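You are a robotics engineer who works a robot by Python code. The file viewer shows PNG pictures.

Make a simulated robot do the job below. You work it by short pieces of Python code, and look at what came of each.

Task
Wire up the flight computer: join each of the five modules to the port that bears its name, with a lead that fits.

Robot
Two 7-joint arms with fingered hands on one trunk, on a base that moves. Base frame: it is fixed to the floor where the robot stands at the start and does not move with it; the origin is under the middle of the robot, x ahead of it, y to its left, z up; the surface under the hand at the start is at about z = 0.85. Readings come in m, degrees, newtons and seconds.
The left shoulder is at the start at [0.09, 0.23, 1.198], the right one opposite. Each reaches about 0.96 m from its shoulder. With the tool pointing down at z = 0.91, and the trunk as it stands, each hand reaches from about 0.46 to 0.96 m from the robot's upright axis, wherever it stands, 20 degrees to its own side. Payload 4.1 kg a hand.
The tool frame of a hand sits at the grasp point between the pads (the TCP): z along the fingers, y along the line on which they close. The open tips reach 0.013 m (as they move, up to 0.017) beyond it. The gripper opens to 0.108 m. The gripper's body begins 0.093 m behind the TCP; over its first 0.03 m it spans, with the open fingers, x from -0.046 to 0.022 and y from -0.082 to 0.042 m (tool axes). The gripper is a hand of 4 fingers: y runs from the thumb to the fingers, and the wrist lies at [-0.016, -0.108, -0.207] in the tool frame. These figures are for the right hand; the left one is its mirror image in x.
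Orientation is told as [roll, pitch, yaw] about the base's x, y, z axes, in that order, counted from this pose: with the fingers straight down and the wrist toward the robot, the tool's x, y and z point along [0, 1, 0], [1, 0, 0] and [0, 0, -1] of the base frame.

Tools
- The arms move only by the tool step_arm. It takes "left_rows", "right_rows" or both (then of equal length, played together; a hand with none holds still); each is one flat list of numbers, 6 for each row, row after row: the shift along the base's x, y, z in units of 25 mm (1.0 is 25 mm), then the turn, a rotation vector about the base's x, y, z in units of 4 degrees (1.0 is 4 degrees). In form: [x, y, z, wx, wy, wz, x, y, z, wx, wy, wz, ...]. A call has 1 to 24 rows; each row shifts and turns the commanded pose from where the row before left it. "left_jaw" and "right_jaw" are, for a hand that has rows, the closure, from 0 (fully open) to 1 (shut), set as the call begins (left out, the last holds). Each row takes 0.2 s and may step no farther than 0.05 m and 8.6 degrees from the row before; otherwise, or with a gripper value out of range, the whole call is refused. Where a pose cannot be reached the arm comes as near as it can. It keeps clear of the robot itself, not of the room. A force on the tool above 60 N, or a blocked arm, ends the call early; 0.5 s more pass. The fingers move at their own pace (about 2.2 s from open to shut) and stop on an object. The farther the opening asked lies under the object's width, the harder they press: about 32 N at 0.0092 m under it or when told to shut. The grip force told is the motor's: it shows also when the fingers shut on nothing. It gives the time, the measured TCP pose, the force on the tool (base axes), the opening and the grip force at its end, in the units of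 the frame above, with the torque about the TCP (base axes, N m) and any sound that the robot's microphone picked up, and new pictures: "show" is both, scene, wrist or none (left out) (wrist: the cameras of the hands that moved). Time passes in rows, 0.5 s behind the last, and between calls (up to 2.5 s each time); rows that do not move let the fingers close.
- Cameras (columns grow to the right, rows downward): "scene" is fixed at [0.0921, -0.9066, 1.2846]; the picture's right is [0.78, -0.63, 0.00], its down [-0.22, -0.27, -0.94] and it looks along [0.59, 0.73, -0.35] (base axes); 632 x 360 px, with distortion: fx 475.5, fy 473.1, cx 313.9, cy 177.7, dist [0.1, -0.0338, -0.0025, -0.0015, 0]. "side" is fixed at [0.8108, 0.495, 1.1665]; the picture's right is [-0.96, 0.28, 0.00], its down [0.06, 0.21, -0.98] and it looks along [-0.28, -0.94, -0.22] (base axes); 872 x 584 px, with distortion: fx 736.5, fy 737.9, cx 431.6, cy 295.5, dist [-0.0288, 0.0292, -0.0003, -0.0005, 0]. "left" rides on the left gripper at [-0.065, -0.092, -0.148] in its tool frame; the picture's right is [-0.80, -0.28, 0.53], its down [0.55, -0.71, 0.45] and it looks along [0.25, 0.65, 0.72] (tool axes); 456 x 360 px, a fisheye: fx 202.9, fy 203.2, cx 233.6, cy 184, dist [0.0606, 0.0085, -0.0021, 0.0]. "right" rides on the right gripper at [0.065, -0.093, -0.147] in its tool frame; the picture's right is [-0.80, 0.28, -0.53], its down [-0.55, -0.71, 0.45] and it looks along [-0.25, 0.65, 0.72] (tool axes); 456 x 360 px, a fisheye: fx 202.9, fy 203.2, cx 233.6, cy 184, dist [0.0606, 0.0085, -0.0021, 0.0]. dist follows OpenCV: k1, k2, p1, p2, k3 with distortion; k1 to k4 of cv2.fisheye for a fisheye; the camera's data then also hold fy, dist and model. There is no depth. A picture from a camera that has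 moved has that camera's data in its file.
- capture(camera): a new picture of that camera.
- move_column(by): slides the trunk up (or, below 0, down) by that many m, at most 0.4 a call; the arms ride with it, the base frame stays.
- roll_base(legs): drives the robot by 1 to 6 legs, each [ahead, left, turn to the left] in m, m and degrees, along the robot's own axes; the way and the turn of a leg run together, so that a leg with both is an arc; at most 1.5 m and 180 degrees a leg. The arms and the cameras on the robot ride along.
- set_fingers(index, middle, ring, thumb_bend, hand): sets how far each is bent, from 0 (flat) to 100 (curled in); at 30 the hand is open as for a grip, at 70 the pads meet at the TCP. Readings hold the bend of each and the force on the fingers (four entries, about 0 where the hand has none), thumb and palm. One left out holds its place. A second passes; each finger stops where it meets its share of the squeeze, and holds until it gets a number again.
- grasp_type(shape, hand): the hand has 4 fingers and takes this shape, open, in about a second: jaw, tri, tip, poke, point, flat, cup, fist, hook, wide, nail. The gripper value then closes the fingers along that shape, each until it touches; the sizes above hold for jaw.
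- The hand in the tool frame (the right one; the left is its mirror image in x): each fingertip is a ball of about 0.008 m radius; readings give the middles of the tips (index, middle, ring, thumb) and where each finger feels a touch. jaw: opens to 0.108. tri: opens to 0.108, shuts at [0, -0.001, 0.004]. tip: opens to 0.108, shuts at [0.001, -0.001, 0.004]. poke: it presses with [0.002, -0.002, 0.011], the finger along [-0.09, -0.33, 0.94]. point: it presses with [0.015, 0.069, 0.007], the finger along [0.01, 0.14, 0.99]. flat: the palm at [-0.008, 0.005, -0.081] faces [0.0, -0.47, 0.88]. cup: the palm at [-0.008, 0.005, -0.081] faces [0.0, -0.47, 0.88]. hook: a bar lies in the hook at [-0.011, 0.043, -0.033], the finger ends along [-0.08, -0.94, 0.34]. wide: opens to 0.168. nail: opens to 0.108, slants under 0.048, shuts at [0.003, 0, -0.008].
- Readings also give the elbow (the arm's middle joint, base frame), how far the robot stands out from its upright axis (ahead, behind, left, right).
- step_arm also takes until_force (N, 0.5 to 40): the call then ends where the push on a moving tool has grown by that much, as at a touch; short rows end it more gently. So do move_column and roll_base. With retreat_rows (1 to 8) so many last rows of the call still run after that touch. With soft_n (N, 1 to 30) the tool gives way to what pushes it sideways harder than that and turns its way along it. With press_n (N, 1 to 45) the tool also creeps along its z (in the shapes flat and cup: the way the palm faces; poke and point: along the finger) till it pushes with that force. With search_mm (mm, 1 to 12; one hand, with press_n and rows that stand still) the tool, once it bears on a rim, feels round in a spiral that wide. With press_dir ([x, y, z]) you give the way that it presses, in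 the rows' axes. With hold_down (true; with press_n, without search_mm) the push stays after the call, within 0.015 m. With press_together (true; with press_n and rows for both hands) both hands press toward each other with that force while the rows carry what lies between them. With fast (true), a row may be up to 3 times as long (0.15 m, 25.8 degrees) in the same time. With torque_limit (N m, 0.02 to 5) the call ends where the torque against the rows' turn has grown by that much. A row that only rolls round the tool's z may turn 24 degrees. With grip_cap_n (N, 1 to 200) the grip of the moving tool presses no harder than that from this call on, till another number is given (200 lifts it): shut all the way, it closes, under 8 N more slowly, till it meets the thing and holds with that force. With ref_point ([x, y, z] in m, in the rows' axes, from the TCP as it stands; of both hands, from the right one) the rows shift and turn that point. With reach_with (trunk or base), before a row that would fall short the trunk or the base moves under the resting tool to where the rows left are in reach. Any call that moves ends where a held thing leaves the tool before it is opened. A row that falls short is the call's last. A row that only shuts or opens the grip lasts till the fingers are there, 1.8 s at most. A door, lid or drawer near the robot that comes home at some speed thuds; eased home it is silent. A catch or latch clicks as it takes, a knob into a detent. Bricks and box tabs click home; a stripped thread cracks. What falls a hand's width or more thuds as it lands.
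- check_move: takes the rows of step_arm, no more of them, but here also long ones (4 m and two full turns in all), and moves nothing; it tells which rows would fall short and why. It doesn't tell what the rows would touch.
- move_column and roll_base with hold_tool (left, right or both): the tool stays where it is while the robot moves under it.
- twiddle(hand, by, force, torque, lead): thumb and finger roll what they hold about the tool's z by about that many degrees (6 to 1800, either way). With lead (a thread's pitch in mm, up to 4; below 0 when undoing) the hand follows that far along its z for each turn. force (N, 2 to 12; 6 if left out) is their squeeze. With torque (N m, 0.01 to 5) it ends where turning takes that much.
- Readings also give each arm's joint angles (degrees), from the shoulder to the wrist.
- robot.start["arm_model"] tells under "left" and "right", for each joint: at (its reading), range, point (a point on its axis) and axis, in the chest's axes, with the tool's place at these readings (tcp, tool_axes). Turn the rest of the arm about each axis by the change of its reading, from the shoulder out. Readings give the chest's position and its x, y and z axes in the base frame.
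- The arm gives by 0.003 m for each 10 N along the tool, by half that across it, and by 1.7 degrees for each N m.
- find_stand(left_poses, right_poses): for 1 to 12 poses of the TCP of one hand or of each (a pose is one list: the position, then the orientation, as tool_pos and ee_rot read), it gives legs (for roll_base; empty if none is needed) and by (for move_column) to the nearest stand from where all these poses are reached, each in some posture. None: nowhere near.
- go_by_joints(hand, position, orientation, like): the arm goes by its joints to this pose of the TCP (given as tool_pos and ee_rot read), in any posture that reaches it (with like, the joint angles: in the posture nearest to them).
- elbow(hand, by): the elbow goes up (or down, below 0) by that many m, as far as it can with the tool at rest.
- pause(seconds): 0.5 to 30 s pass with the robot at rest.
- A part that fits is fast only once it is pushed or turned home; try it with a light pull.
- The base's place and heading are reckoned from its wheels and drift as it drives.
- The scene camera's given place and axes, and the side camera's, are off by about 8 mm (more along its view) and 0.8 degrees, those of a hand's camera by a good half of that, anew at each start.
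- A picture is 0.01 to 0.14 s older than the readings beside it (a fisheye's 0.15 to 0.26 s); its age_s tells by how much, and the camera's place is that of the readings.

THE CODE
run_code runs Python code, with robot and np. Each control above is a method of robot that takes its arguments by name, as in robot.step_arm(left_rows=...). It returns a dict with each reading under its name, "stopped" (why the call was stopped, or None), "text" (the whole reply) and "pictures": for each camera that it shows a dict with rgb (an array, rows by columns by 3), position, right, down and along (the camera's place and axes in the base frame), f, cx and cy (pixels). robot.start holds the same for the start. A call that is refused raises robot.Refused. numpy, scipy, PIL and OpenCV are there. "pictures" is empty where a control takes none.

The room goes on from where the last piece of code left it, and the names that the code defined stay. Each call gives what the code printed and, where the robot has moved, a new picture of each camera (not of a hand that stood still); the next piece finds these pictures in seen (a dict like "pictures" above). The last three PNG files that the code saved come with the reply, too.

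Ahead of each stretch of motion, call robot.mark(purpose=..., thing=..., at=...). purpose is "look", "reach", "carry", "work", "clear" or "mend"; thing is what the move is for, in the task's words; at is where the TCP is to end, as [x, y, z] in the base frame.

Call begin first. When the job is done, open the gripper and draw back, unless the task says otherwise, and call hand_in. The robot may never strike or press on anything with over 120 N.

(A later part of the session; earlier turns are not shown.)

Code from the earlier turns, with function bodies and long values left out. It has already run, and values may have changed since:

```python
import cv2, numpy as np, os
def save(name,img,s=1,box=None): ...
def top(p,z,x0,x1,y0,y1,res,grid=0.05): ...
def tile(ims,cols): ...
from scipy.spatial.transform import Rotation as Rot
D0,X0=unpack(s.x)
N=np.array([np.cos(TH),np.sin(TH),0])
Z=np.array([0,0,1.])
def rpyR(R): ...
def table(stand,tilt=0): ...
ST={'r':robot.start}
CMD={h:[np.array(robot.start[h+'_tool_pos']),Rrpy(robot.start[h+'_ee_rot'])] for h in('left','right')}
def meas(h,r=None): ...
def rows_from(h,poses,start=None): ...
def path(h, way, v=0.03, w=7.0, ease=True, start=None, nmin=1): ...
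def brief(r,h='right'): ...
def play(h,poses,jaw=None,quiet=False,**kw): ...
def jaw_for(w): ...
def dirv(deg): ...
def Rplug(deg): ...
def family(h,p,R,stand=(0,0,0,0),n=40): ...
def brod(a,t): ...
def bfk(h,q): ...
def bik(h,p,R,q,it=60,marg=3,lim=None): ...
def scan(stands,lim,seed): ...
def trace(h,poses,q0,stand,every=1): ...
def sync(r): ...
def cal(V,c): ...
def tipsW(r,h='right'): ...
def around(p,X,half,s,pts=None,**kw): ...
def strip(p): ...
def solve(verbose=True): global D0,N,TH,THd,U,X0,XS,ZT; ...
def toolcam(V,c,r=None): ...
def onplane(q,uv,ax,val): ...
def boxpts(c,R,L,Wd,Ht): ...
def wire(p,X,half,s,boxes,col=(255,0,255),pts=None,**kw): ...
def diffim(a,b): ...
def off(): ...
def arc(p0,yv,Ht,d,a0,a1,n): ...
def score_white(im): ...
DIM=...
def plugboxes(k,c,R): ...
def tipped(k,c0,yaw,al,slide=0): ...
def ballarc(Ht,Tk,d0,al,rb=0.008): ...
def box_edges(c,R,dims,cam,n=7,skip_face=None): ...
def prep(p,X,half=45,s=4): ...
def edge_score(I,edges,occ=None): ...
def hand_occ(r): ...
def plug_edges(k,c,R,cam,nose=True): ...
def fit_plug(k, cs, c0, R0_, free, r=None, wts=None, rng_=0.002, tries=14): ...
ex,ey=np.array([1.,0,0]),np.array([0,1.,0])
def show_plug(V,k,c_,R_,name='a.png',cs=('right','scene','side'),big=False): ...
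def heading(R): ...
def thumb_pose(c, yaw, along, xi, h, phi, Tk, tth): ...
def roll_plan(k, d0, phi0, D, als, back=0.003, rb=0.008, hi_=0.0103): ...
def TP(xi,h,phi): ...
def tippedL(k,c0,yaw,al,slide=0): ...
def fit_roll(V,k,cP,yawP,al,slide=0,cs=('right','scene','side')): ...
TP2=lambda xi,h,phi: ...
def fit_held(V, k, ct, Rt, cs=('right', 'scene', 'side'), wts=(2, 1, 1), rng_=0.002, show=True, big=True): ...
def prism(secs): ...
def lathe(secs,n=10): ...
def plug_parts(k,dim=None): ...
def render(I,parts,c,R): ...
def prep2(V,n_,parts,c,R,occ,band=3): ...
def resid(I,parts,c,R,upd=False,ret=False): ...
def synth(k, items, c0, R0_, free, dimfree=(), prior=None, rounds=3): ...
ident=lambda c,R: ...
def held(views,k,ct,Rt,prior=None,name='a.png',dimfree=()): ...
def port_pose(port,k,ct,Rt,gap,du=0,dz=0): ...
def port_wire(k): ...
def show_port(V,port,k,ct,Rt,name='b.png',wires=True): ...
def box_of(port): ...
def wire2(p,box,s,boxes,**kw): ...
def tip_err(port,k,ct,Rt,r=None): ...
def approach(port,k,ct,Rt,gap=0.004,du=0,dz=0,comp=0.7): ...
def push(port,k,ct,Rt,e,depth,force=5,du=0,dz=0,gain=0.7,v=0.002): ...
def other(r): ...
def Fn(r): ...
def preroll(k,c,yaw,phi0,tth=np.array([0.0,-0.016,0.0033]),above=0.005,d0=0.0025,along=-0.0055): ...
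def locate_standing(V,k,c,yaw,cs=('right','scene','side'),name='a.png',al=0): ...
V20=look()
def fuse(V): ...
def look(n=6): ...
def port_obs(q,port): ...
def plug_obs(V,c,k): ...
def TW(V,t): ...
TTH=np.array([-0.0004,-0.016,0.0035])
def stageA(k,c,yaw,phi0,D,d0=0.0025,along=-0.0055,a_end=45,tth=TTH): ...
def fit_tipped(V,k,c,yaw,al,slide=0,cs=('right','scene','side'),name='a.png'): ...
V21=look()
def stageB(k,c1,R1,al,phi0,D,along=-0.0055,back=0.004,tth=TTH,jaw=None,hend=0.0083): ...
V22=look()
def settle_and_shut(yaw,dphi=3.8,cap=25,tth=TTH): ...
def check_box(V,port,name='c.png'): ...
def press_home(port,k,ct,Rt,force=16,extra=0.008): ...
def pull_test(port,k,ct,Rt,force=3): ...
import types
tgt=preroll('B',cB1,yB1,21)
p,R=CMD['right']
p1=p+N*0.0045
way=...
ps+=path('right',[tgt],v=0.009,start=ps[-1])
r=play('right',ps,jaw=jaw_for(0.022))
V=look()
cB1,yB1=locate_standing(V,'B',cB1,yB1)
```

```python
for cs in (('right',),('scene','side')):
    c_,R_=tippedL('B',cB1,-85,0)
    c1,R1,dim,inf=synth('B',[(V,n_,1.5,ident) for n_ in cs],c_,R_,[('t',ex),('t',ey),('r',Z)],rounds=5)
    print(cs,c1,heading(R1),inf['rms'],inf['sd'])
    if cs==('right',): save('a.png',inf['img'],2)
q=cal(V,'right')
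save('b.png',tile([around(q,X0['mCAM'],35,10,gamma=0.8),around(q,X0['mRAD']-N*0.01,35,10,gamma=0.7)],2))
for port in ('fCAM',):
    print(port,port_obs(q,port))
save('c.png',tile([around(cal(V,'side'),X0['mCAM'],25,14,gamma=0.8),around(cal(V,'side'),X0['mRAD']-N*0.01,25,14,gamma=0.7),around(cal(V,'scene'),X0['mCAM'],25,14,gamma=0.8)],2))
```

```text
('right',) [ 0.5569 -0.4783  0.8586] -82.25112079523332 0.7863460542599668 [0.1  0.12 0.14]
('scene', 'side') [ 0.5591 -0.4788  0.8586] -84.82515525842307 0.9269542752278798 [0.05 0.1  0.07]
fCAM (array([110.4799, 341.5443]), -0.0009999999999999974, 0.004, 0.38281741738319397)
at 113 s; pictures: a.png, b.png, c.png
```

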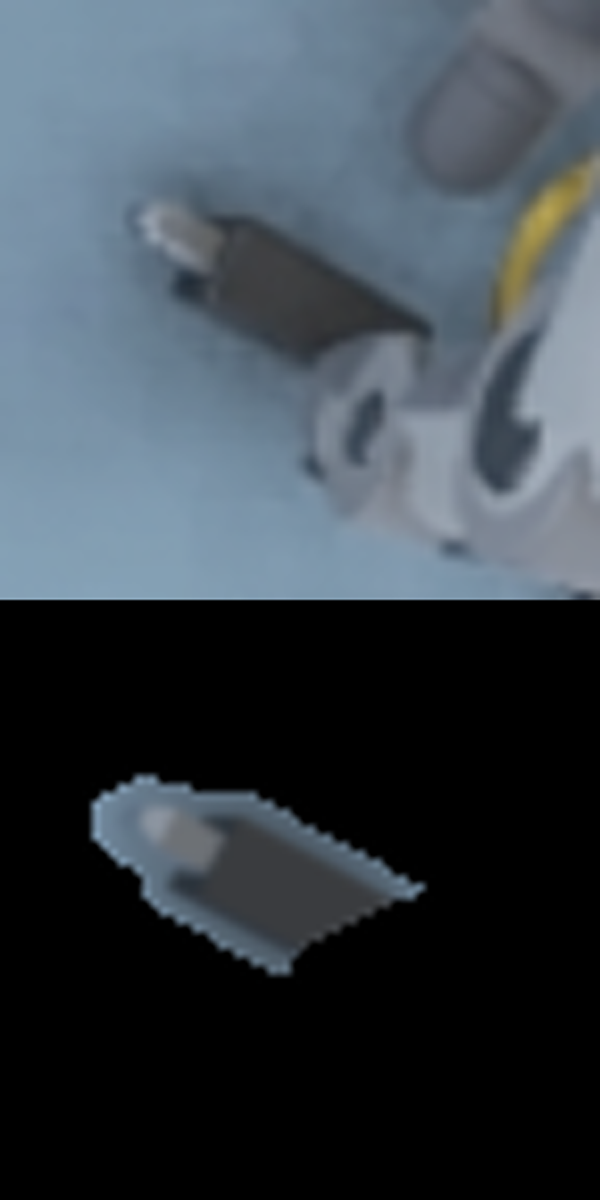

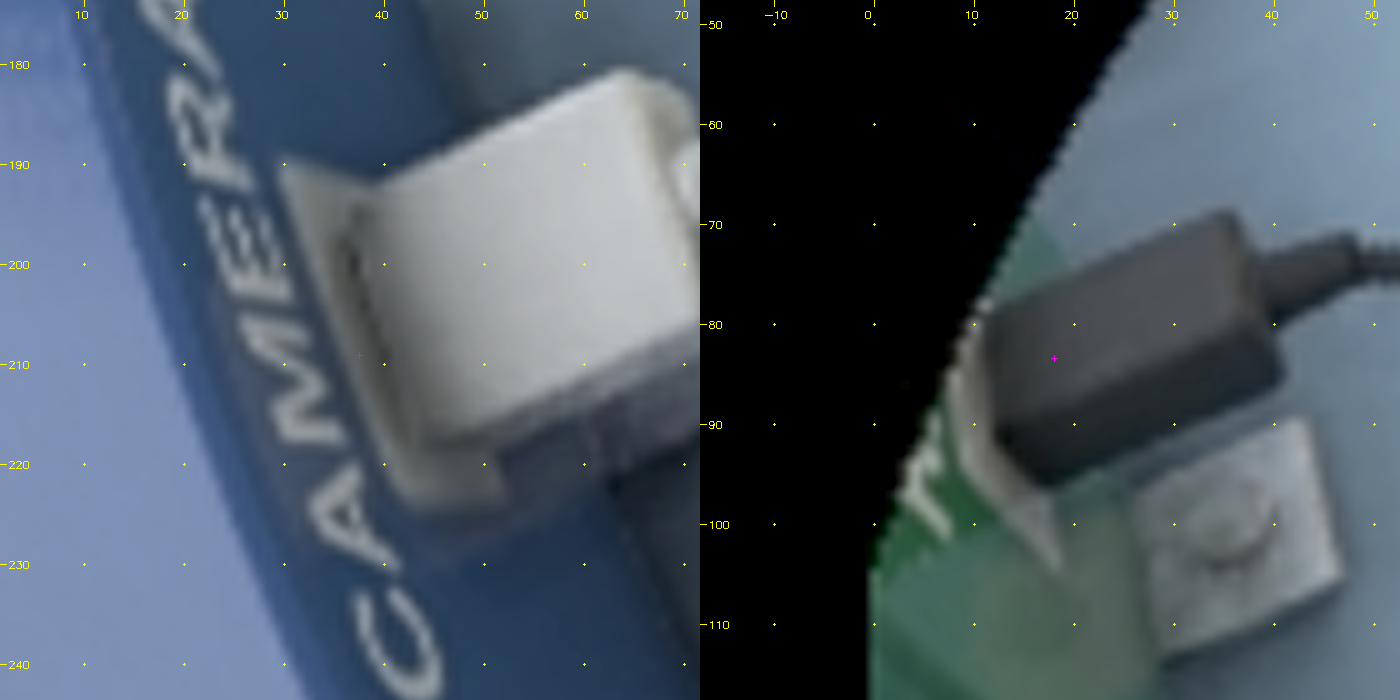

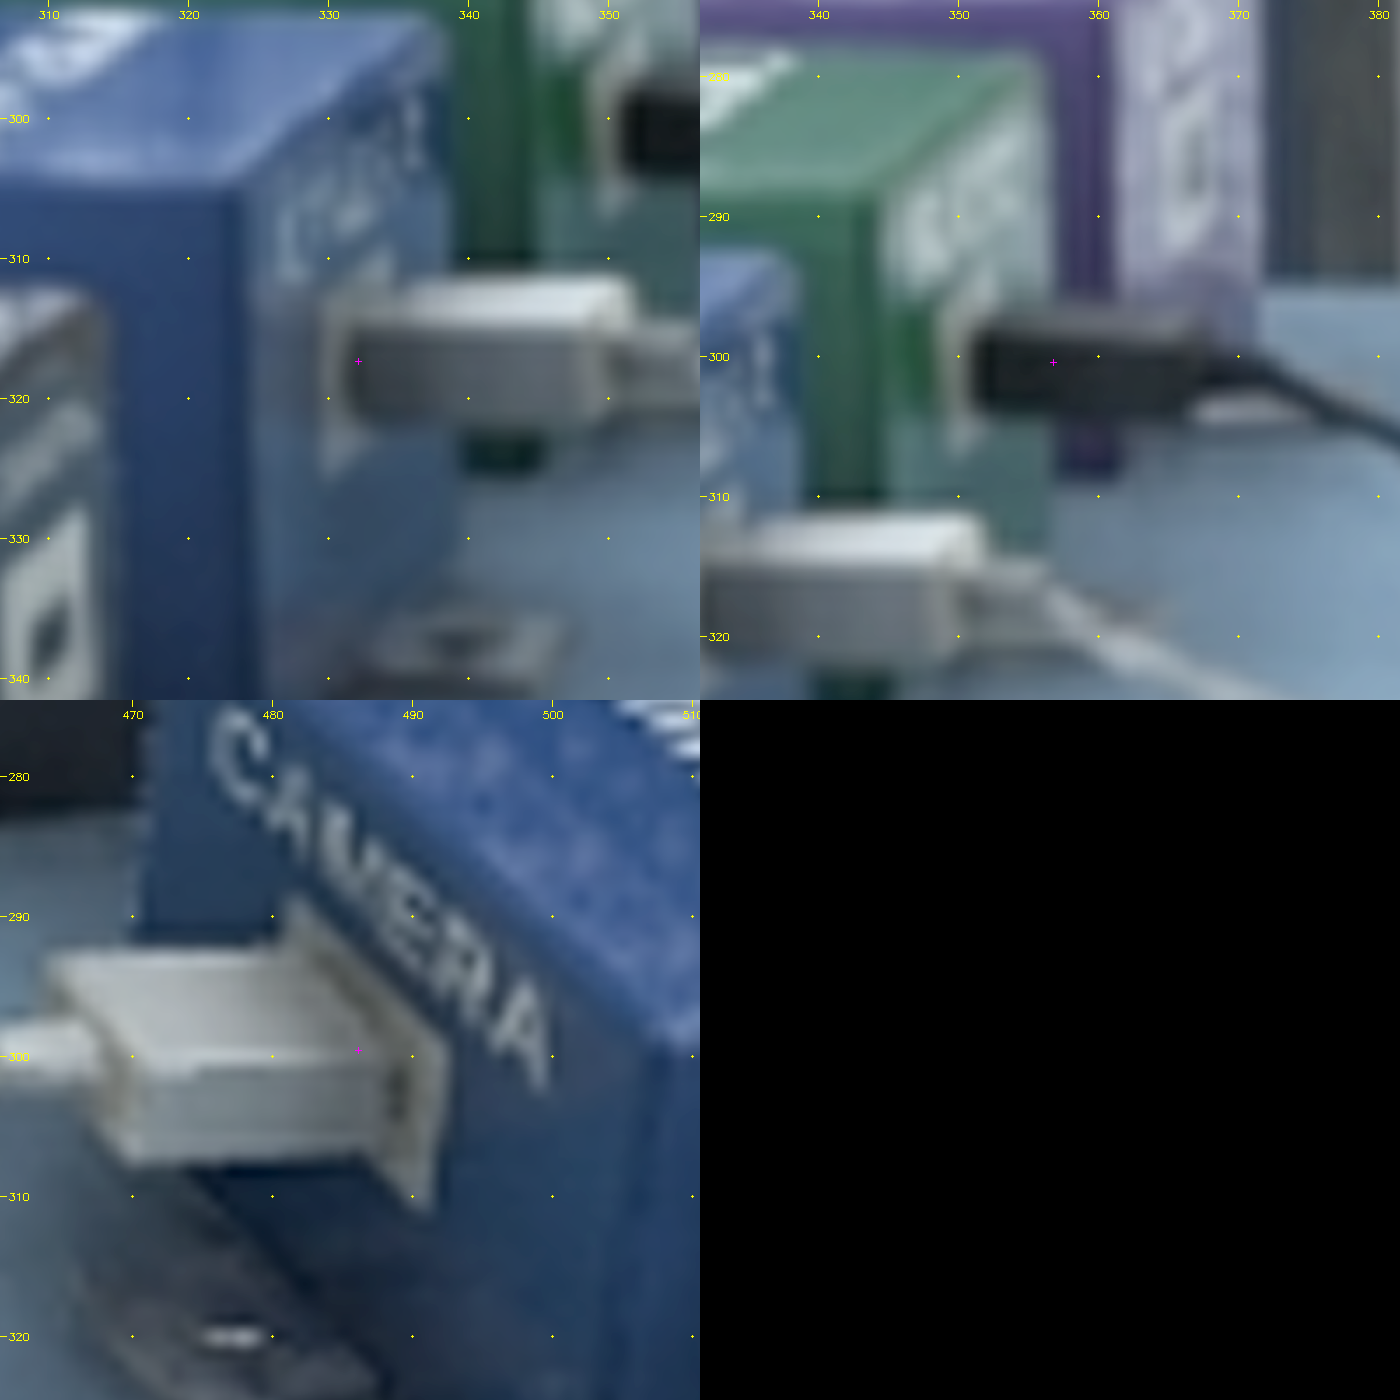

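```python
def stageA(k,c,yaw,phi0,D,d0=0.0025,along=-0.0055,a_end=45,tth=TTH,jaw=None):
    Wd,Tk=DIM[k][1:3]; o=off()
    TP=lambda xi,h,phi: (lambda pr:(pr[0]-o,pr[1]))(thumb_pose(c,yaw,along,xi,h,phi,Tk,tth))
    a1=TP(-d0,Wd+0.008+0.002,phi0); a2=TP(-d0,Wd+0.008-0.0045,phi0)
    r=play('right',path('right',[a1],v=0.003,w=3.5,ease=False,nmin=2 if jaw else 1)+path('right',[a2],v=0.0015,start=a1,ease=False),until_force=1.5,quiet=True,jaw=jaw)
    a=dirv(yaw); B=np.array([a,np.cross(Z,a),Z]).T; org=np.array([c[0],c[1],ZT])
    print('touch:',bool(r['stopped']),'thumb',np.round((TW({'r':r},tth)-org)@B*1000,1),'F',r['right_contact_force'],r['right_finger forces'],r.get('right_touch'),r['right_fingertips'])
    if not r['stopped']: return None
    pl=roll_plan(k,d0,phi0,D,np.linspace(0,a_end,7))
    pT=CMD['right'][0].copy(); CMD['right'][1]=a1[1]; base=TP(*pl[0][1:])[0]
    r=play('right',[(pT+TP(*q_[1:])[0]-base,TP(*q_[1:])[1]) for q_ in pl],press_n=3,quiet=True)
    CMD['right'][1]=TP(*pl[-1][1:])[1]
    print('half: thumb',np.round((TW({'r':r},tth)-org)@B*1000,1),'plan',np.round([pl[-1][1]*1000+Tk*500,pl[-1][2]*1000,pl[-1][3]],1),'F',r['right_contact_force'],r['right_finger forces'],r.get('right_touch'))
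    return r
cB1=np.array([0.5589,-0.4784,ZT+0.008]); yB1=-84.3
robot.mark(purpose='work',thing='other plug of the RADIO lead (roll it flat to grip it)',at=[float(v) for v in cB1+[0.01,0,0.004]])
r=stageA('B',cB1,yB1,21,0.0302,d0=0.0033,jaw=jaw_for(0.0135))
V=look(); V31=V
c1,R1,al=fit_tipped(V,'B',cB1,yB1,42)
```

```text
touch: True thumb [-5.8  3.6 25.3] F [0.6, 0.5, -0.1] [0.0, 0.0, 0.0, 0.1, 0.0, 0.1] None [[0.0008, 0.0151, 0.0044], [-0.0095, -0.0039, -0.0506], [-0.0275, -0.0075, -0.0601], [-0.0001, -0.0159, 0.0037]]
half: thumb [-5.  18.1 22.6] plan [15.2 23.7 21. ] F [0.1, 0.3, -1.0] [0.0, 0.0, 0.0, 0.0, 0.1, 0.1] None
centre [ 0.5641 -0.4755  0.8569] h 6.3 yaw -86.2 alpha 56.0 pitch(up) 2.1 rms 0.87 tips in plug frame [[-0.5, -11.1, 13.5], [-1.9, 19.2, 7.2]]
at 117 s; pictures: scene, right, side, a.png
```

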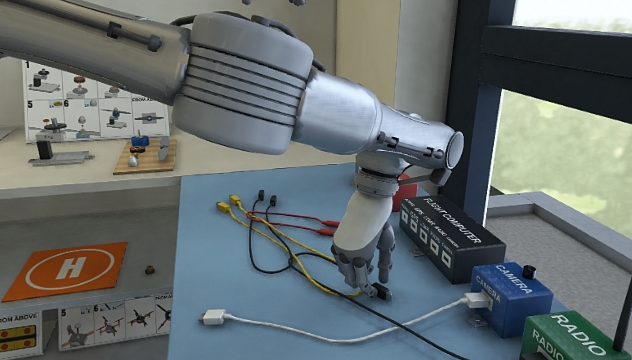

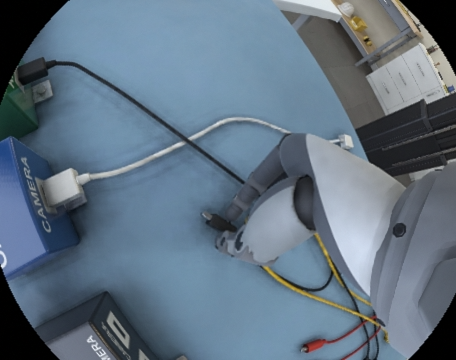

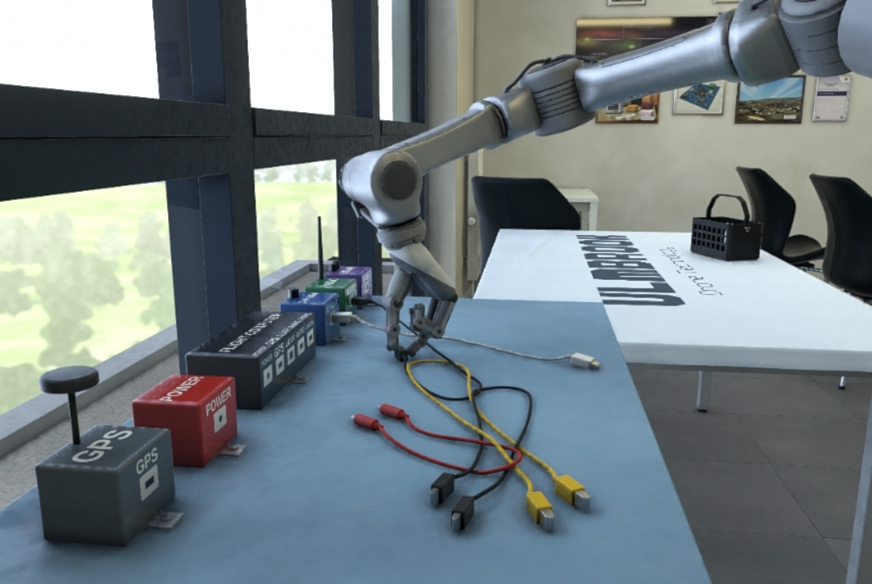

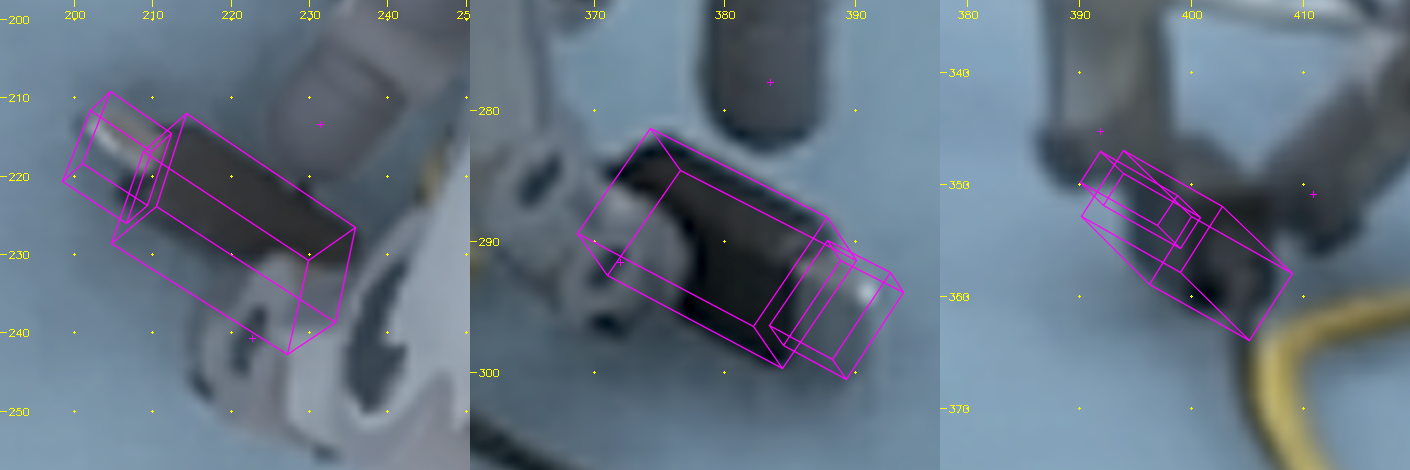

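```python
print(other(ST['r']))
c1,R1,al=fit_tipped(V,'B',cB1+[0.002,0,0],yB1,0,name='b.png')
cB1,yB1=locate_standing(V,'B',c1,heading(R1))
for cs in (('right',),('scene','side')):
    c_,R_=tippedL('B',cB1,yB1,0)
    c2,R2,dim,inf=synth('B',[(V,n_,1.5,ident) for n_ in cs],c_,R_,[('t',ex),('t',ey),('r',Z)],rounds=5)
    print(cs,c2,heading(R2),inf['rms'],inf['sd'])
print(off(),CMD['right'][0],V['r']['right_tool_pos'],V['r']['right_ee_rot'])
```

```text
[]
centre [ 0.5621 -0.4771  0.8582] h 7.6 yaw -85.5 alpha -0.3 pitch(up) -1.0 rms 0.71 tips in plug frame [[-2.5, 3.7, 14.6], [-4.2, 15.2, -14.1]]
plug [ 0.5621 -0.4771  0.8586] yaw -85.5 [0. 0. 0.] rms 0.74 | tips (along, toward thumb, height) mm [[-2.4, -14.7, 11.3], [-3.9, 14.0, 22.9]]
('right',) [ 0.5624 -0.4774  0.8586] -84.27408780493761 0.7966728126322998 [0.16 0.12 0.22]
('scene', 'side') [ 0.5617 -0.4782  0.8586] -86.71567208343804 0.9312235659824738 [0.07 0.15 0.11]
[-0.0005 -0.0003  0.0006] [ 0.5603 -0.4736  0.8708] [ 0.5598 -0.4739  0.8714] [   0.0659   20.8124 -174.3904]
at 117 s; pictures: b.png, a.png
```

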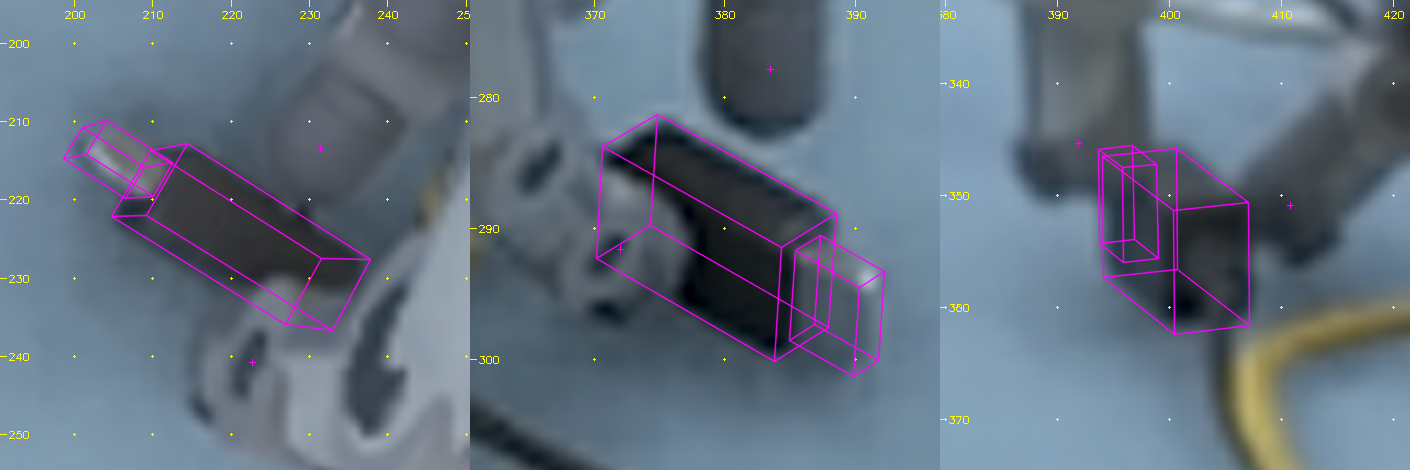

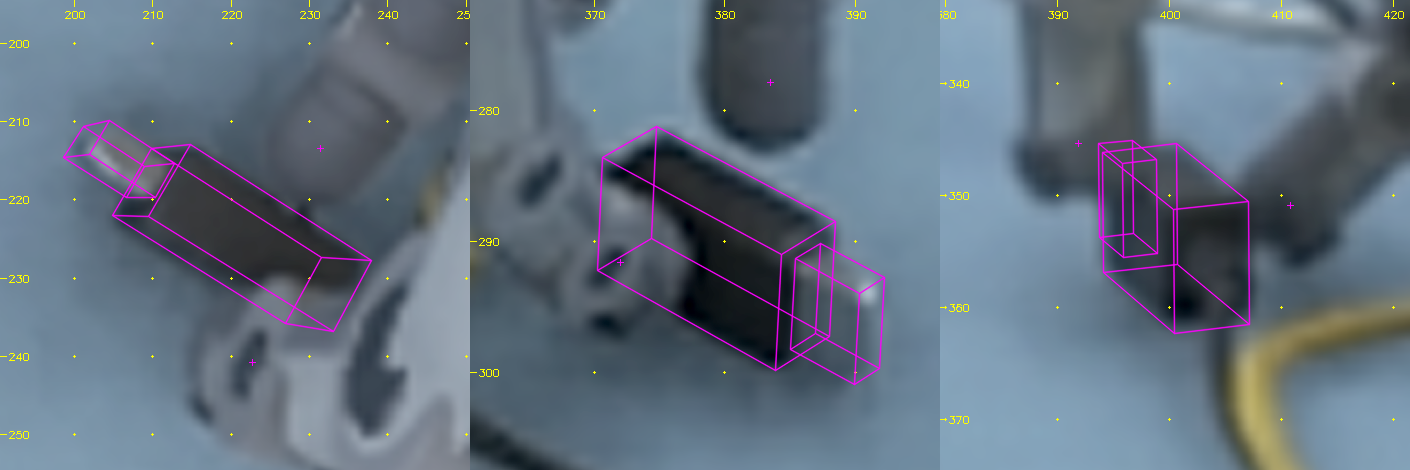

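```python
def touchA(k,c,yaw,phi0,d0=0.004,along=-0.0055,tth=TTH,jaw=None,pre=()):
    Wd,Tk=DIM[k][1:3]; o=off()*0.5
    TP=lambda xi,h,phi: (lambda pr:(pr[0]-o,pr[1]))(thumb_pose(c,yaw,along,xi,h,phi,Tk,tth))
    a1=TP(-d0,Wd+0.008+0.0025,phi0); a2=TP(-d0,Wd+0.008-0.006,phi0)
    r=play('right',path('right',[TP(*q_) for q_ in pre]+[a1],v=0.004,w=3.5,ease=False)+path('right',[a2],v=0.0015,start=a1,ease=False),until_force=2.5,quiet=True,jaw=jaw)
    a=dirv(yaw); B=np.array([a,np.cross(Z,a),Z]).T; org=np.array([c[0],c[1],ZT])
    print('touch:',r['stopped'],'thumb',np.round((TW({'r':r},tth)-org)@B*1000,1),'F',r['right_contact_force'],r['right_finger forces'],r.get('right_touch'),r['right_fingertips'])
    CMD['right'][1]=a1[1]
    return r
def rollA(k,c,yaw,phi0,D,d0=0.004,along=-0.0055,a_end=45,tth=TTH,hold=2,n=7):
    Wd,Tk=DIM[k][1:3]
    TP=lambda xi,h,phi: thumb_pose(c,yaw,along,xi,h,phi,Tk,tth)
    a=dirv(yaw); B=np.array([a,np.cross(Z,a),Z]).T; org=np.array([c[0],c[1],ZT])
    pl=roll_plan(k,d0,phi0,D,np.linspace(0,a_end,n)); pl=[pl[0]]*(hold-1)+pl
    pT=CMD['right'][0].copy(); base=TP(*pl[0][1:])[0]
    r=play('right',[(pT+TP(*q_[1:])[0]-base,TP(*q_[1:])[1]) for q_ in pl],press_n=3,quiet=True)
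    CMD['right'][1]=TP(*pl[-1][1:])[1]
    print('half: thumb',np.round((TW({'r':r},tth)-org)@B*1000,1),'plan',np.round([pl[-1][1]*1000+Tk*500,pl[-1][2]*1000,pl[-1][3]],1),'F',r['right_contact_force'],r['right_finger forces'],r.get('right_touch'),other(r))
    return r
cB1=np.array([0.5620,-0.4776,ZT+0.008]); yB1=-85.3
robot.mark(purpose='mend',thing='other plug of the RADIO lead (thumb slipped off; roll it flat again)',at=[float(v) for v in cB1+[0.01,0,0.004]])
r=touchA('B',cB1,yB1,21,d0=0.0045,pre=[(0.005,0.027,21)])
V=look(); V32=V
cB1n,yB1n=locate_standing(V,'B',cB1,yB1)
```

```text
touch: stopped in row 7 (right hand): the force on the tool changed by as much as was asked; the commanded pose now lies on the row's line, as far along as the tool got thumb [-4.8 -0.5 24. ] F [-1.2, 1.1, 1.5] [0.0, 0.0, 0.0, 0.0, 1.5, 0.1] [None, None, None, [0.0029, -0.0184, 0.0123]] [[0.0008, 0.0151, 0.0044], [-0.0095, -0.0039, -0.0506], [-0.0275, -0.0075, -0.0601], [-0.0001, -0.0159, 0.0037]]
plug [ 0.562  -0.478   0.8586] yaw -85.9 [-0.01 -0.39 -0.2 ] rms 0.72 | tips (along, toward thumb, height) mm [[-3.8, -28.7, 12.0], [-5.0, -0.0, 23.6]]
at 119 s; pictures: scene, right, side, a.png
```

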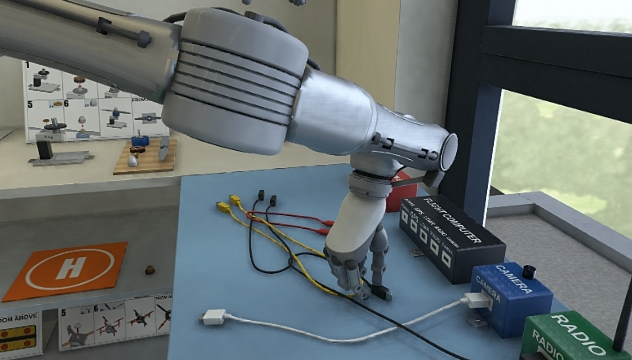

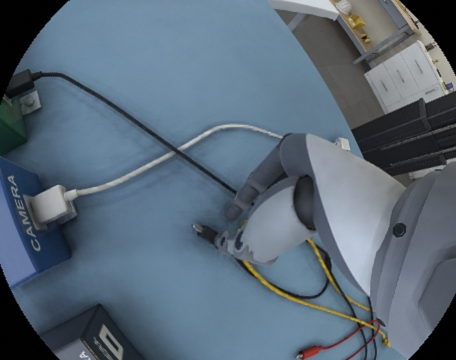

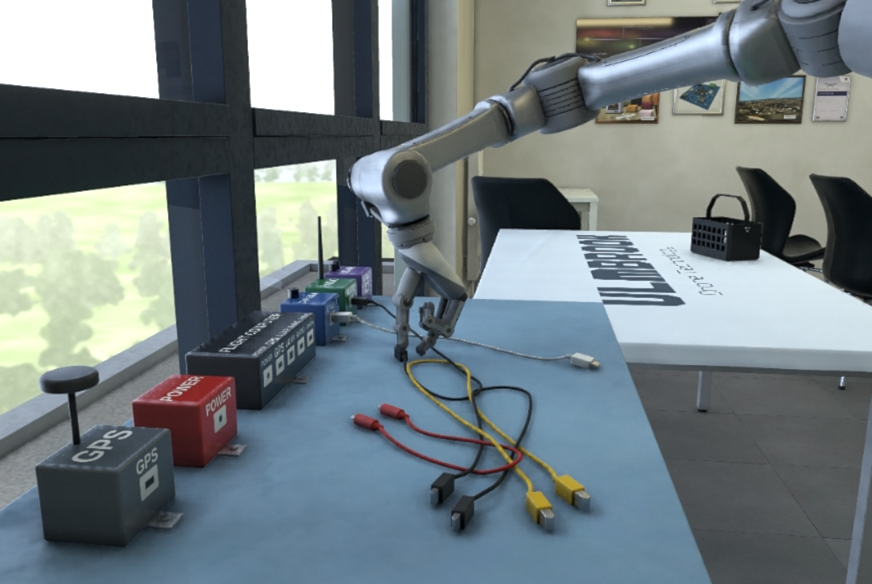

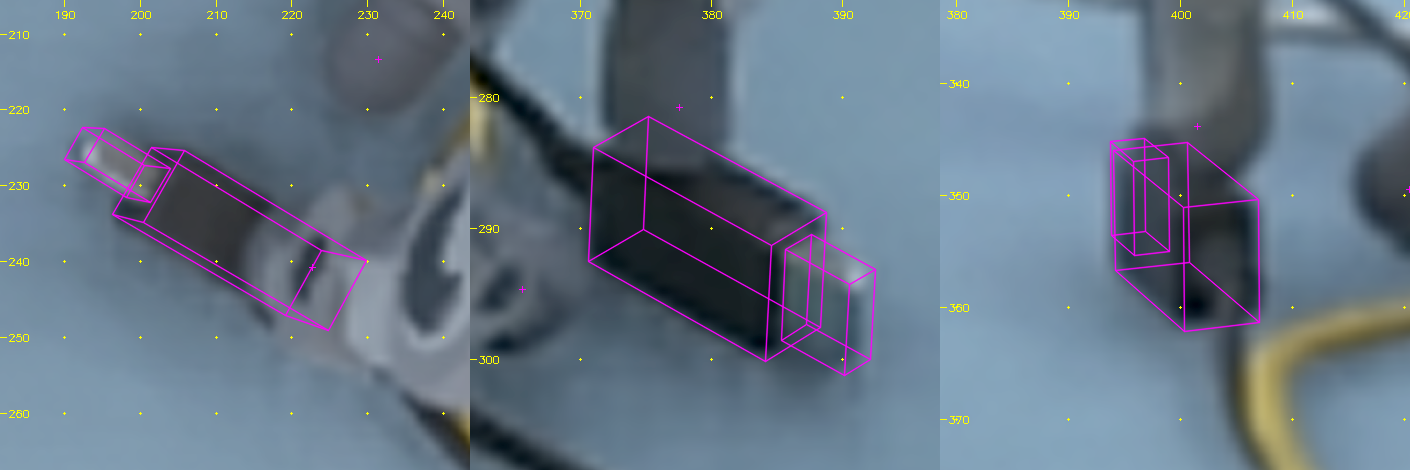

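```python
cB1,yB1=cB1n,yB1n
r=rollA('B',cB1,yB1,21,0.0302,d0=0.0045,hold=1,a_end=45)
V=look(); V33=V
c1,R1,al=fit_tipped(V,'B',cB1,yB1,42)
```

```text
half: thumb [-6.4 13.6 24.2] plan [14.3 24.6 21. ] F [-0.1, -0.2, 0.4] [0.0, 0.0, 0.0, 0.0, 0.0, 0.1] None []
centre [ 0.5686 -0.4774  0.8599] h 9.3 yaw -86.0 alpha 42.2 pitch(up) 0.1 rms 0.88 tips in plug frame [[-4.2, -12.7, 17.9], [-4.4, 15.0, 5.7]]
at 120 s; pictures: scene, right, side, a.png
```

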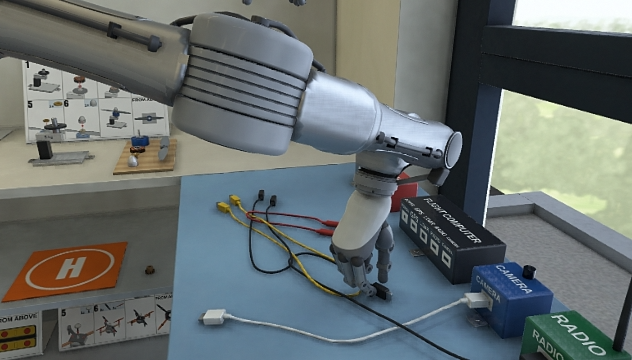

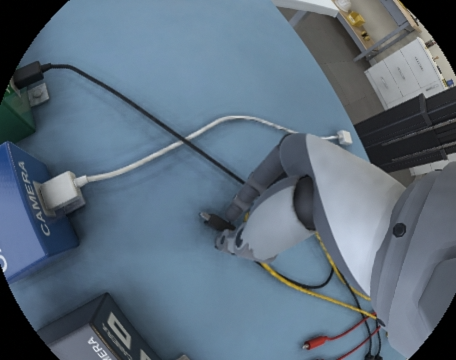

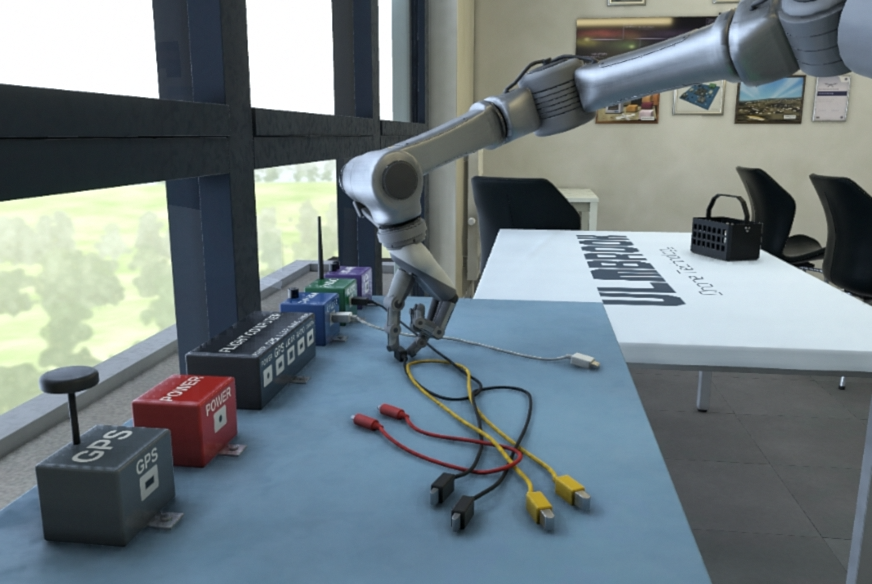

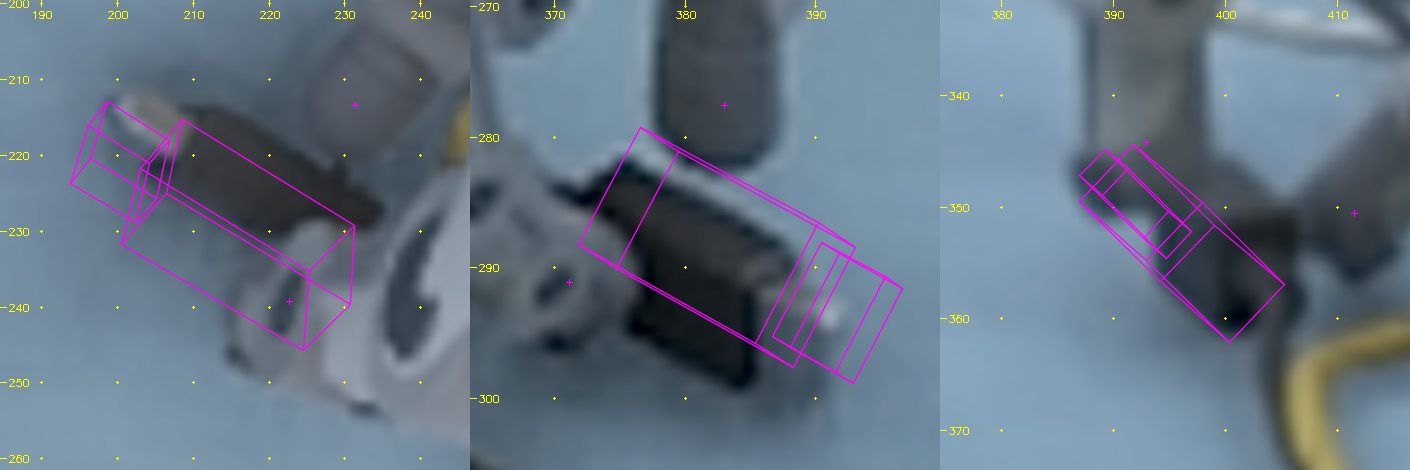

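```python
c1,R1,al=fit_tipped(V,'B',cB1,yB1,0,name='b.png')
vs=sorted([k for k in globals() if k[0]=='V' and k[1:].isdigit()],key=lambda s:int(s[1:]))
for k in vs:
    v=globals()[k]
    if isinstance(v,dict) and 'r' in v:
        r=v['r']; print(k,r['clock'],np.round(r['right_tool_pos'],4),np.round(r['right_ee_rot'],1),r['right_width'],r['right_contact_force'],r['right_finger forces'],r.get('right_touch'),'thumb h %.1f'%((tipsW(r)[3,2]-ZT)*1000))
```

```text
centre [ 0.5624 -0.4778  0.8584] h 7.8 yaw -85.1 alpha -1.1 pitch(up) -0.7 rms 0.69 tips in plug frame [[-4.4, 4.4, 15.4], [-4.3, 16.1, -12.5]]
V0 0.0 [ 0.4088 -0.5367  1.1254] [0.  0.1 0. ] 0.1076 [-0.6, 0.7, 0.2] [0.1, 0.1, 0.1, 0.0, 0.0, 0.0] None thumb h 272.7
V1 14.6 [ 0.3794 -0.3223  0.9702] [ 0.4 -0.1 35.2] 0.1002 [0.9, 0.3, -0.1] [0.0, 0.0, 0.0, 0.1, 0.0, 0.0] None thumb h 117.3
V2 24.5 [ 0.3762 -0.3253  0.8907] [ 0.1  0.2 36.2] 0.0329 [0.3, 0.4, 0.0] [0.1, 0.1, 0.0, 0.1, 0.0, 0.0] None thumb h 48.7
V3 27.1 [ 0.3916 -0.3135  0.8707] [ 0.1  0.3 36.2] 0.0334 [-0.2, 0.3, -0.4] [0.0, 0.1, 0.0, 0.0, 0.1, 0.0] None thumb h 28.7
V4 28.6 [ 0.3732 -0.3286  0.8763] [ 0.1  0.2 36.7] 0.0179 [0.5, 0.2, 0.0] [0.0, 0.1, 0.1, 0.0, 0.0, 0.1] None thumb h 34.0
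V5 30.1 [ 0.3729 -0.3302  0.8729] [ 0.1  0.2 36.7] 0.0188 [-0.4, 0.2, 1.3] [0.3, 0.0, 0.0, 0.1, 0.0, 0.0] None thumb h 31.6
V6 32.1 [ 0.3863 -0.3213  0.8654] [-0.2 -0.4 36.2] 0.0191 [0.7, 0.4, 0.8] [0.0, 0.0, 0.0, 0.1, 0.1, 0.0] None thumb h 23.9
V7 38.3 [ 0.3725 -0.3296  0.8879] [-0.2  0.1 34.4] 0.0219 [-0.1, 0.4, 0.2] [0.0, 0.0, 0.0, 0.0, 0.0, 0.0] None thumb h 34.3
V8 41.7 [ 0.3833 -0.3233  0.88  ] [-0.2  0.  34.4] 0.0238 [0.3, 0.1, 0.8] [0.6, 0.0, 0.0, 0.1, 0.0, 0.0] [[0.0005, 0.0136, 0.0094], None, None, None] thumb h 26.4
V9 43.3 [ 0.3904 -0.3168  0.8675] [ 0.4  0.1 33.7] 0.0203 [0.6, 0.2, -0.1] [0.0, 0.0, 0.0, 0.1, 0.0, 0.1] None thumb h 13.9
V10 45.5 [ 0.3973 -0.3072  0.8793] [ 0.5 20.2 33.6] 0.0157 [-0.6, 0.3, -0.6] [0.0, 0.1, 0.0, 0.0, 0.1, 0.0] None thumb h 31.4
V11 49.3 [ 0.3866 -0.3172  0.8719] [ 0.2 27.2 33.5] 0.0158 [-0.3, -0.5, 1.4] [0.1, 0.0, 0.0, 0.0, 0.9, 0.1] [None, None, None, [0.0, -0.0104, 0.006]] thumb h 26.3
V12 51.2 [ 0.3769 -0.3239  0.8644] [ 0.3 -5.7 33.4] 0.0192 [-0.9, -0.9, 4.2] [1.0, 0.0, 0.0, 0.0, 4.7, 0.0] [[0.0006, 0.0114, 0.0042], None, None, [0.0032, -0.0176, 0.0107]] thumb h 8.4
V13 56.6 [ 0.3892 -0.3307  0.903 ] [ 0.   0.1 25.4] 0.0153 [0.3, 0.6, 0.9] [23.2, 0.0, 0.0, 0.1, 23.0, 0.1] [[0.0013, 0.0115, 0.004], None, None, [0.0004, -0.0101, 0.0029]] thumb h 50.6
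V14 62.0 [ 0.6019 -0.5926  0.8894] [   4.5   -2.  -117.4] 0.0154 [0.3, 0.4, -0.5] [23.1, 0.0, 0.0, 0.0, 23.1, 0.0] [[0.0012, 0.0106, 0.004], None, None, [-0.0001, -0.0104, 0.0029]] thumb h 36.5
V15 64.8 [ 0.6124 -0.5958  0.8913] [   3.9   -4.2 -115. ] 0.0154 [-1.6, 0.9, 0.1] [23.5, 0.0, 0.0, 0.0, 23.6, 0.1] [[0.001, 0.0107, 0.0045], None, None, [-0.0003, -0.0097, 0.0032]] thumb h 37.8
V16 66.4 [ 0.6135 -0.5987  0.8927] [   3.9   -4.2 -114.9] 0.0154 [-1.9, 1.9, 0.2] [23.5, 0.1, 0.1, 0.1, 24.0, 0.0] [[0.0004, 0.0114, 0.0041], None, None, [0.0005, -0.0104, 0.0023]] thumb h 39.3
V17 77.8 [ 0.619  -0.6001  0.8941] [   0.9   -4.5 -116.4] 0.0146 [-4.5, 1.3, -0.2] [23.3, 0.0, 0.0, 0.0, 22.4, 0.0] [[0.0001, 0.0113, 0.0045], None, None, [0.0003, -0.0099, 0.003]] thumb h 40.5
V18 79.3 [ 0.6199 -0.6007  0.8945] [   0.7   -4.6 -116.3] 0.0146 [-11.6, 6.4, 0.7] [22.2, 0.0, 0.0, 0.0, 22.2, 0.0] [[-0.0001, 0.0108, 0.004], None, None, [-0.0002, -0.0104, 0.0029]] thumb h 41.0
V19 81.5 [ 0.6184 -0.601   0.8936] [   1.1   -4.5 -116.4] 0.0146 [1.4, -0.8, -1.7] [23.2, 0.0, 0.0, 0.0, 22.8, 0.0] [[-0.0003, 0.0114, 0.0042], None, None, [0.0007, -0.0099, 0.0026]] thumb h 40.1
V20 86.9 [ 0.4997 -0.4913  0.8786] [   0.1   21.  -160. ] 0.0129 [-0.2, 0.8, -0.2] [0.0, 0.0, 0.0, 0.1, 0.1, 0.0] None thumb h 30.0
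V21 90.5 [ 0.5116 -0.4866  0.8719] [   0.1   21.1 -159.9] 0.0131 [0.8, 0.5, 1.8] [0.1, 0.0, 0.1, 0.0, 1.8, 0.1] [None, None, None, [0.0008, -0.0098, 0.0066]] thumb h 23.3
V22 92.8 [ 0.5213 -0.4825  0.8643] [  -0.    -5.9 -159.3] 0.0154 [1.0, 0.2, 3.6] [2.6, 0.1, 0.0, 0.0, 4.2, 0.1] [[0.001, 0.0076, 0.0036], None, None, [0.0009, -0.011, 0.0062]] thumb h 8.8
V23 96.8 [ 0.5286 -0.5015  0.9035] [  -0.1   -0.3 -154. ] 0.012 [-0.2, 0.1, 0.6] [22.8, 0.1, 0.0, 0.2, 22.8, 0.0] [[0.0017, 0.0088, 0.0037], None, None, [0.0006, -0.0078, 0.0025]] thumb h 50.2
V24 98.8 [ 0.5324 -0.6201  0.9166] [  -0.2    0.1 -132. ] 0.012 [0.1, 0.6, 0.5] [22.9, 0.0, 0.0, 0.0, 22.9, 0.0] [[0.0027, 0.0092, 0.0044], None, None, [0.0005, -0.0079, 0.0031]] thumb h 63.4
V25 101.4 [ 0.5532 -0.7061  0.8916] [   0.6   -4.6 -115.4] 0.012 [-0.3, 0.1, 0.3] [22.8, 0.1, 0.0, 0.0, 23.1, 0.1] [[0.002, 0.009, 0.0046], None, None, [0.0008, -0.0078, 0.0028]] thumb h 37.3
V26 103.8 [ 0.5635 -0.7103  0.8926] [   0.6   -4.6 -115.3] 0.0121 [-1.6, 0.1, -0.5] [22.8, 0.0, 0.1, 0.0, 23.2, 0.0] [[0.0018, 0.0082, 0.0039], None, None, [0.0004, -0.0086, 0.003]] thumb h 38.3
V27 106.2 [ 0.5684 -0.7131  0.8922] [   0.4   -4.6 -115.5] 0.0115 [-6.3, 4.9, -0.5] [21.5, 0.0, 0.0, 0.0, 23.2, 0.1] [[0.001, 0.009, 0.0039], None, None, [0.0003, -0.0084, 0.0026]] thumb h 37.9
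V28 108.2 [ 0.5679 -0.7109  0.8923] [   0.7   -4.7 -115.4] 0.0112 [7.7, -3.5, -2.6] [24.1, 0.0, 0.0, 0.1, 23.8, 0.0] [[0.0009, 0.0083, 0.0039], None, None, [-0.0001, -0.008, 0.0026]] thumb h 38.0
V29 108.2 [ 0.568  -0.7111  0.8921] [   0.7   -4.6 -115.4] 0.0112 [7.7, -3.5, -2.6] [24.1, 0.0, 0.0, 0.1, 23.8, 0.0] [[0.0009, 0.0083, 0.0039], None, None, [-0.0001, -0.008, 0.0026]] thumb h 37.8
V30 112.9 [ 0.5458 -0.4739  0.8765] [   0.    20.9 -174.4] 0.0241 [0.4, -0.1, 0.2] [0.2, 0.0, 0.0, 0.1, 0.0, 0.1] None thumb h 30.1
V31 116.5 [ 0.5598 -0.4739  0.8714] [   0.1   20.8 -174.4] 0.014 [0.1, 0.3, -1.0] [0.0, 0.0, 0.0, 0.0, 0.1, 0.1] None thumb h 22.9
V32 118.5 [ 0.5455 -0.4744  0.8721] [  -0.1   20.8 -175.2] 0.0135 [-1.2, 1.1, 1.5] [0.0, 0.0, 0.0, 0.0, 1.5, 0.1] [None, None, None, [0.0029, -0.0184, 0.0123]] thumb h 23.6
V33 120.4 [ 0.559  -0.473   0.8721] [   0.2   21.1 -175.5] 0.0133 [-0.1, -0.2, 0.4] [0.0, 0.0, 0.0, 0.0, 0.0, 0.1] None thumb h 24.2
at 120 s; pictures: b.png
```

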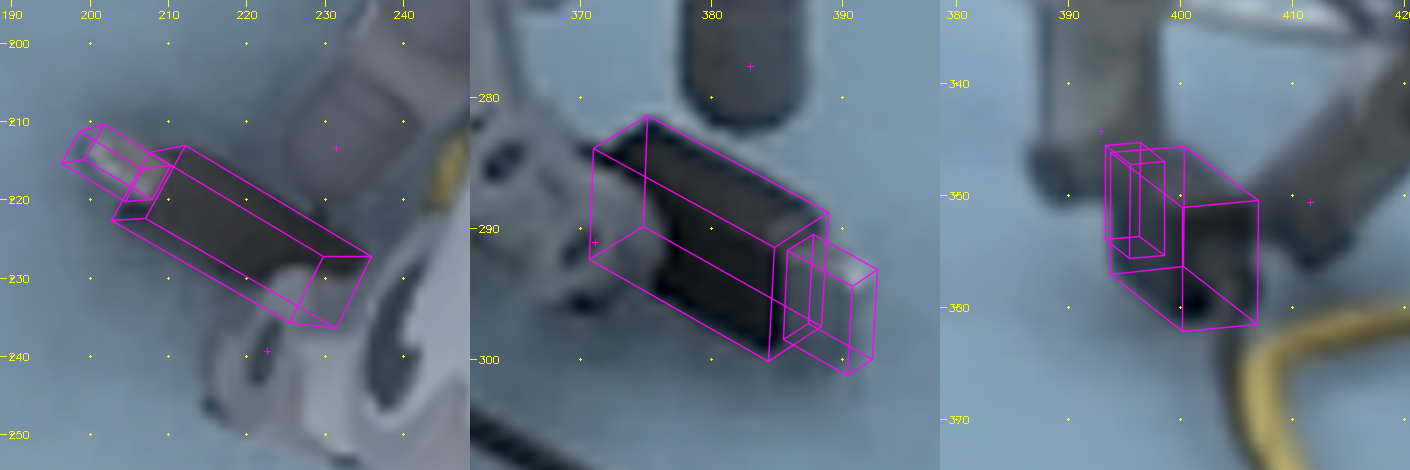

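```python
c20,y20=locate_standing(V20,'B',X0['B2'],-70,name='c.png')
c21,R21,al21=fit_tipped(V21,'B',c20,y20,40,name='b.png')
a=dirv(y20); B=np.array([a,np.cross(Z,a),Z]).T; org=np.array([c20[0],c20[1],ZT])
print('V21 tips rel start',np.round((tipsW(V21['r'])[[0,3]]-org)@B*1000,1),'centre',np.round((c21-org)@B*1000,1), 'contact in plug',np.round((TW(V21,V21['r']['right_touch'][3])-c21)@R21*1000,1))
c22,R22,al22=fit_tipped(V22,'B',c20,y20,85,-0.003,name='a.png')
print('V22 tips rel start',np.round((tipsW(V22['r'])[[0,3]]-org)@B*1000,1),'centre',np.round((c22-org)@B*1000,1))
```

```text
plug [ 0.5139 -0.4919  0.8586] yaw -70.1 [-0.05 -0.   -0.04] rms 0.72 | tips (along, toward thumb, height) mm [[-4.2, -25.4, 19.4], [-6.5, 3.3, 30.0]]
centre [ 0.5202 -0.4894  0.8602] h 9.6 yaw -69.2 alpha 39.0 pitch(up) 1.2 rms 0.72 tips in plug frame [[-4.6, -9.7, 17.1], [-5.2, 16.6, 1.4]]
V21 tips rel start [[ -4.5 -12.7  12.7]
 [ -5.8  16.1  23.3]] centre [-0.2  6.8  9.6] contact in plug [-4.5  9.9  2.3]
centre [ 0.5247 -0.4876  0.857 ] h 6.3 yaw -69.5 alpha 82.5 pitch(up) -1.2 rms 0.78 tips in plug frame [[-4.8, -15.3, 7.2], [-6.8, 14.8, 0.4]]
V22 tips rel start [[-4.9 -4.6 11.5]
 [-7.2 26.1  8.8]] centre [-0.3 11.6  6.3]
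at 120 s; pictures: c.png, b.png, a.png
```

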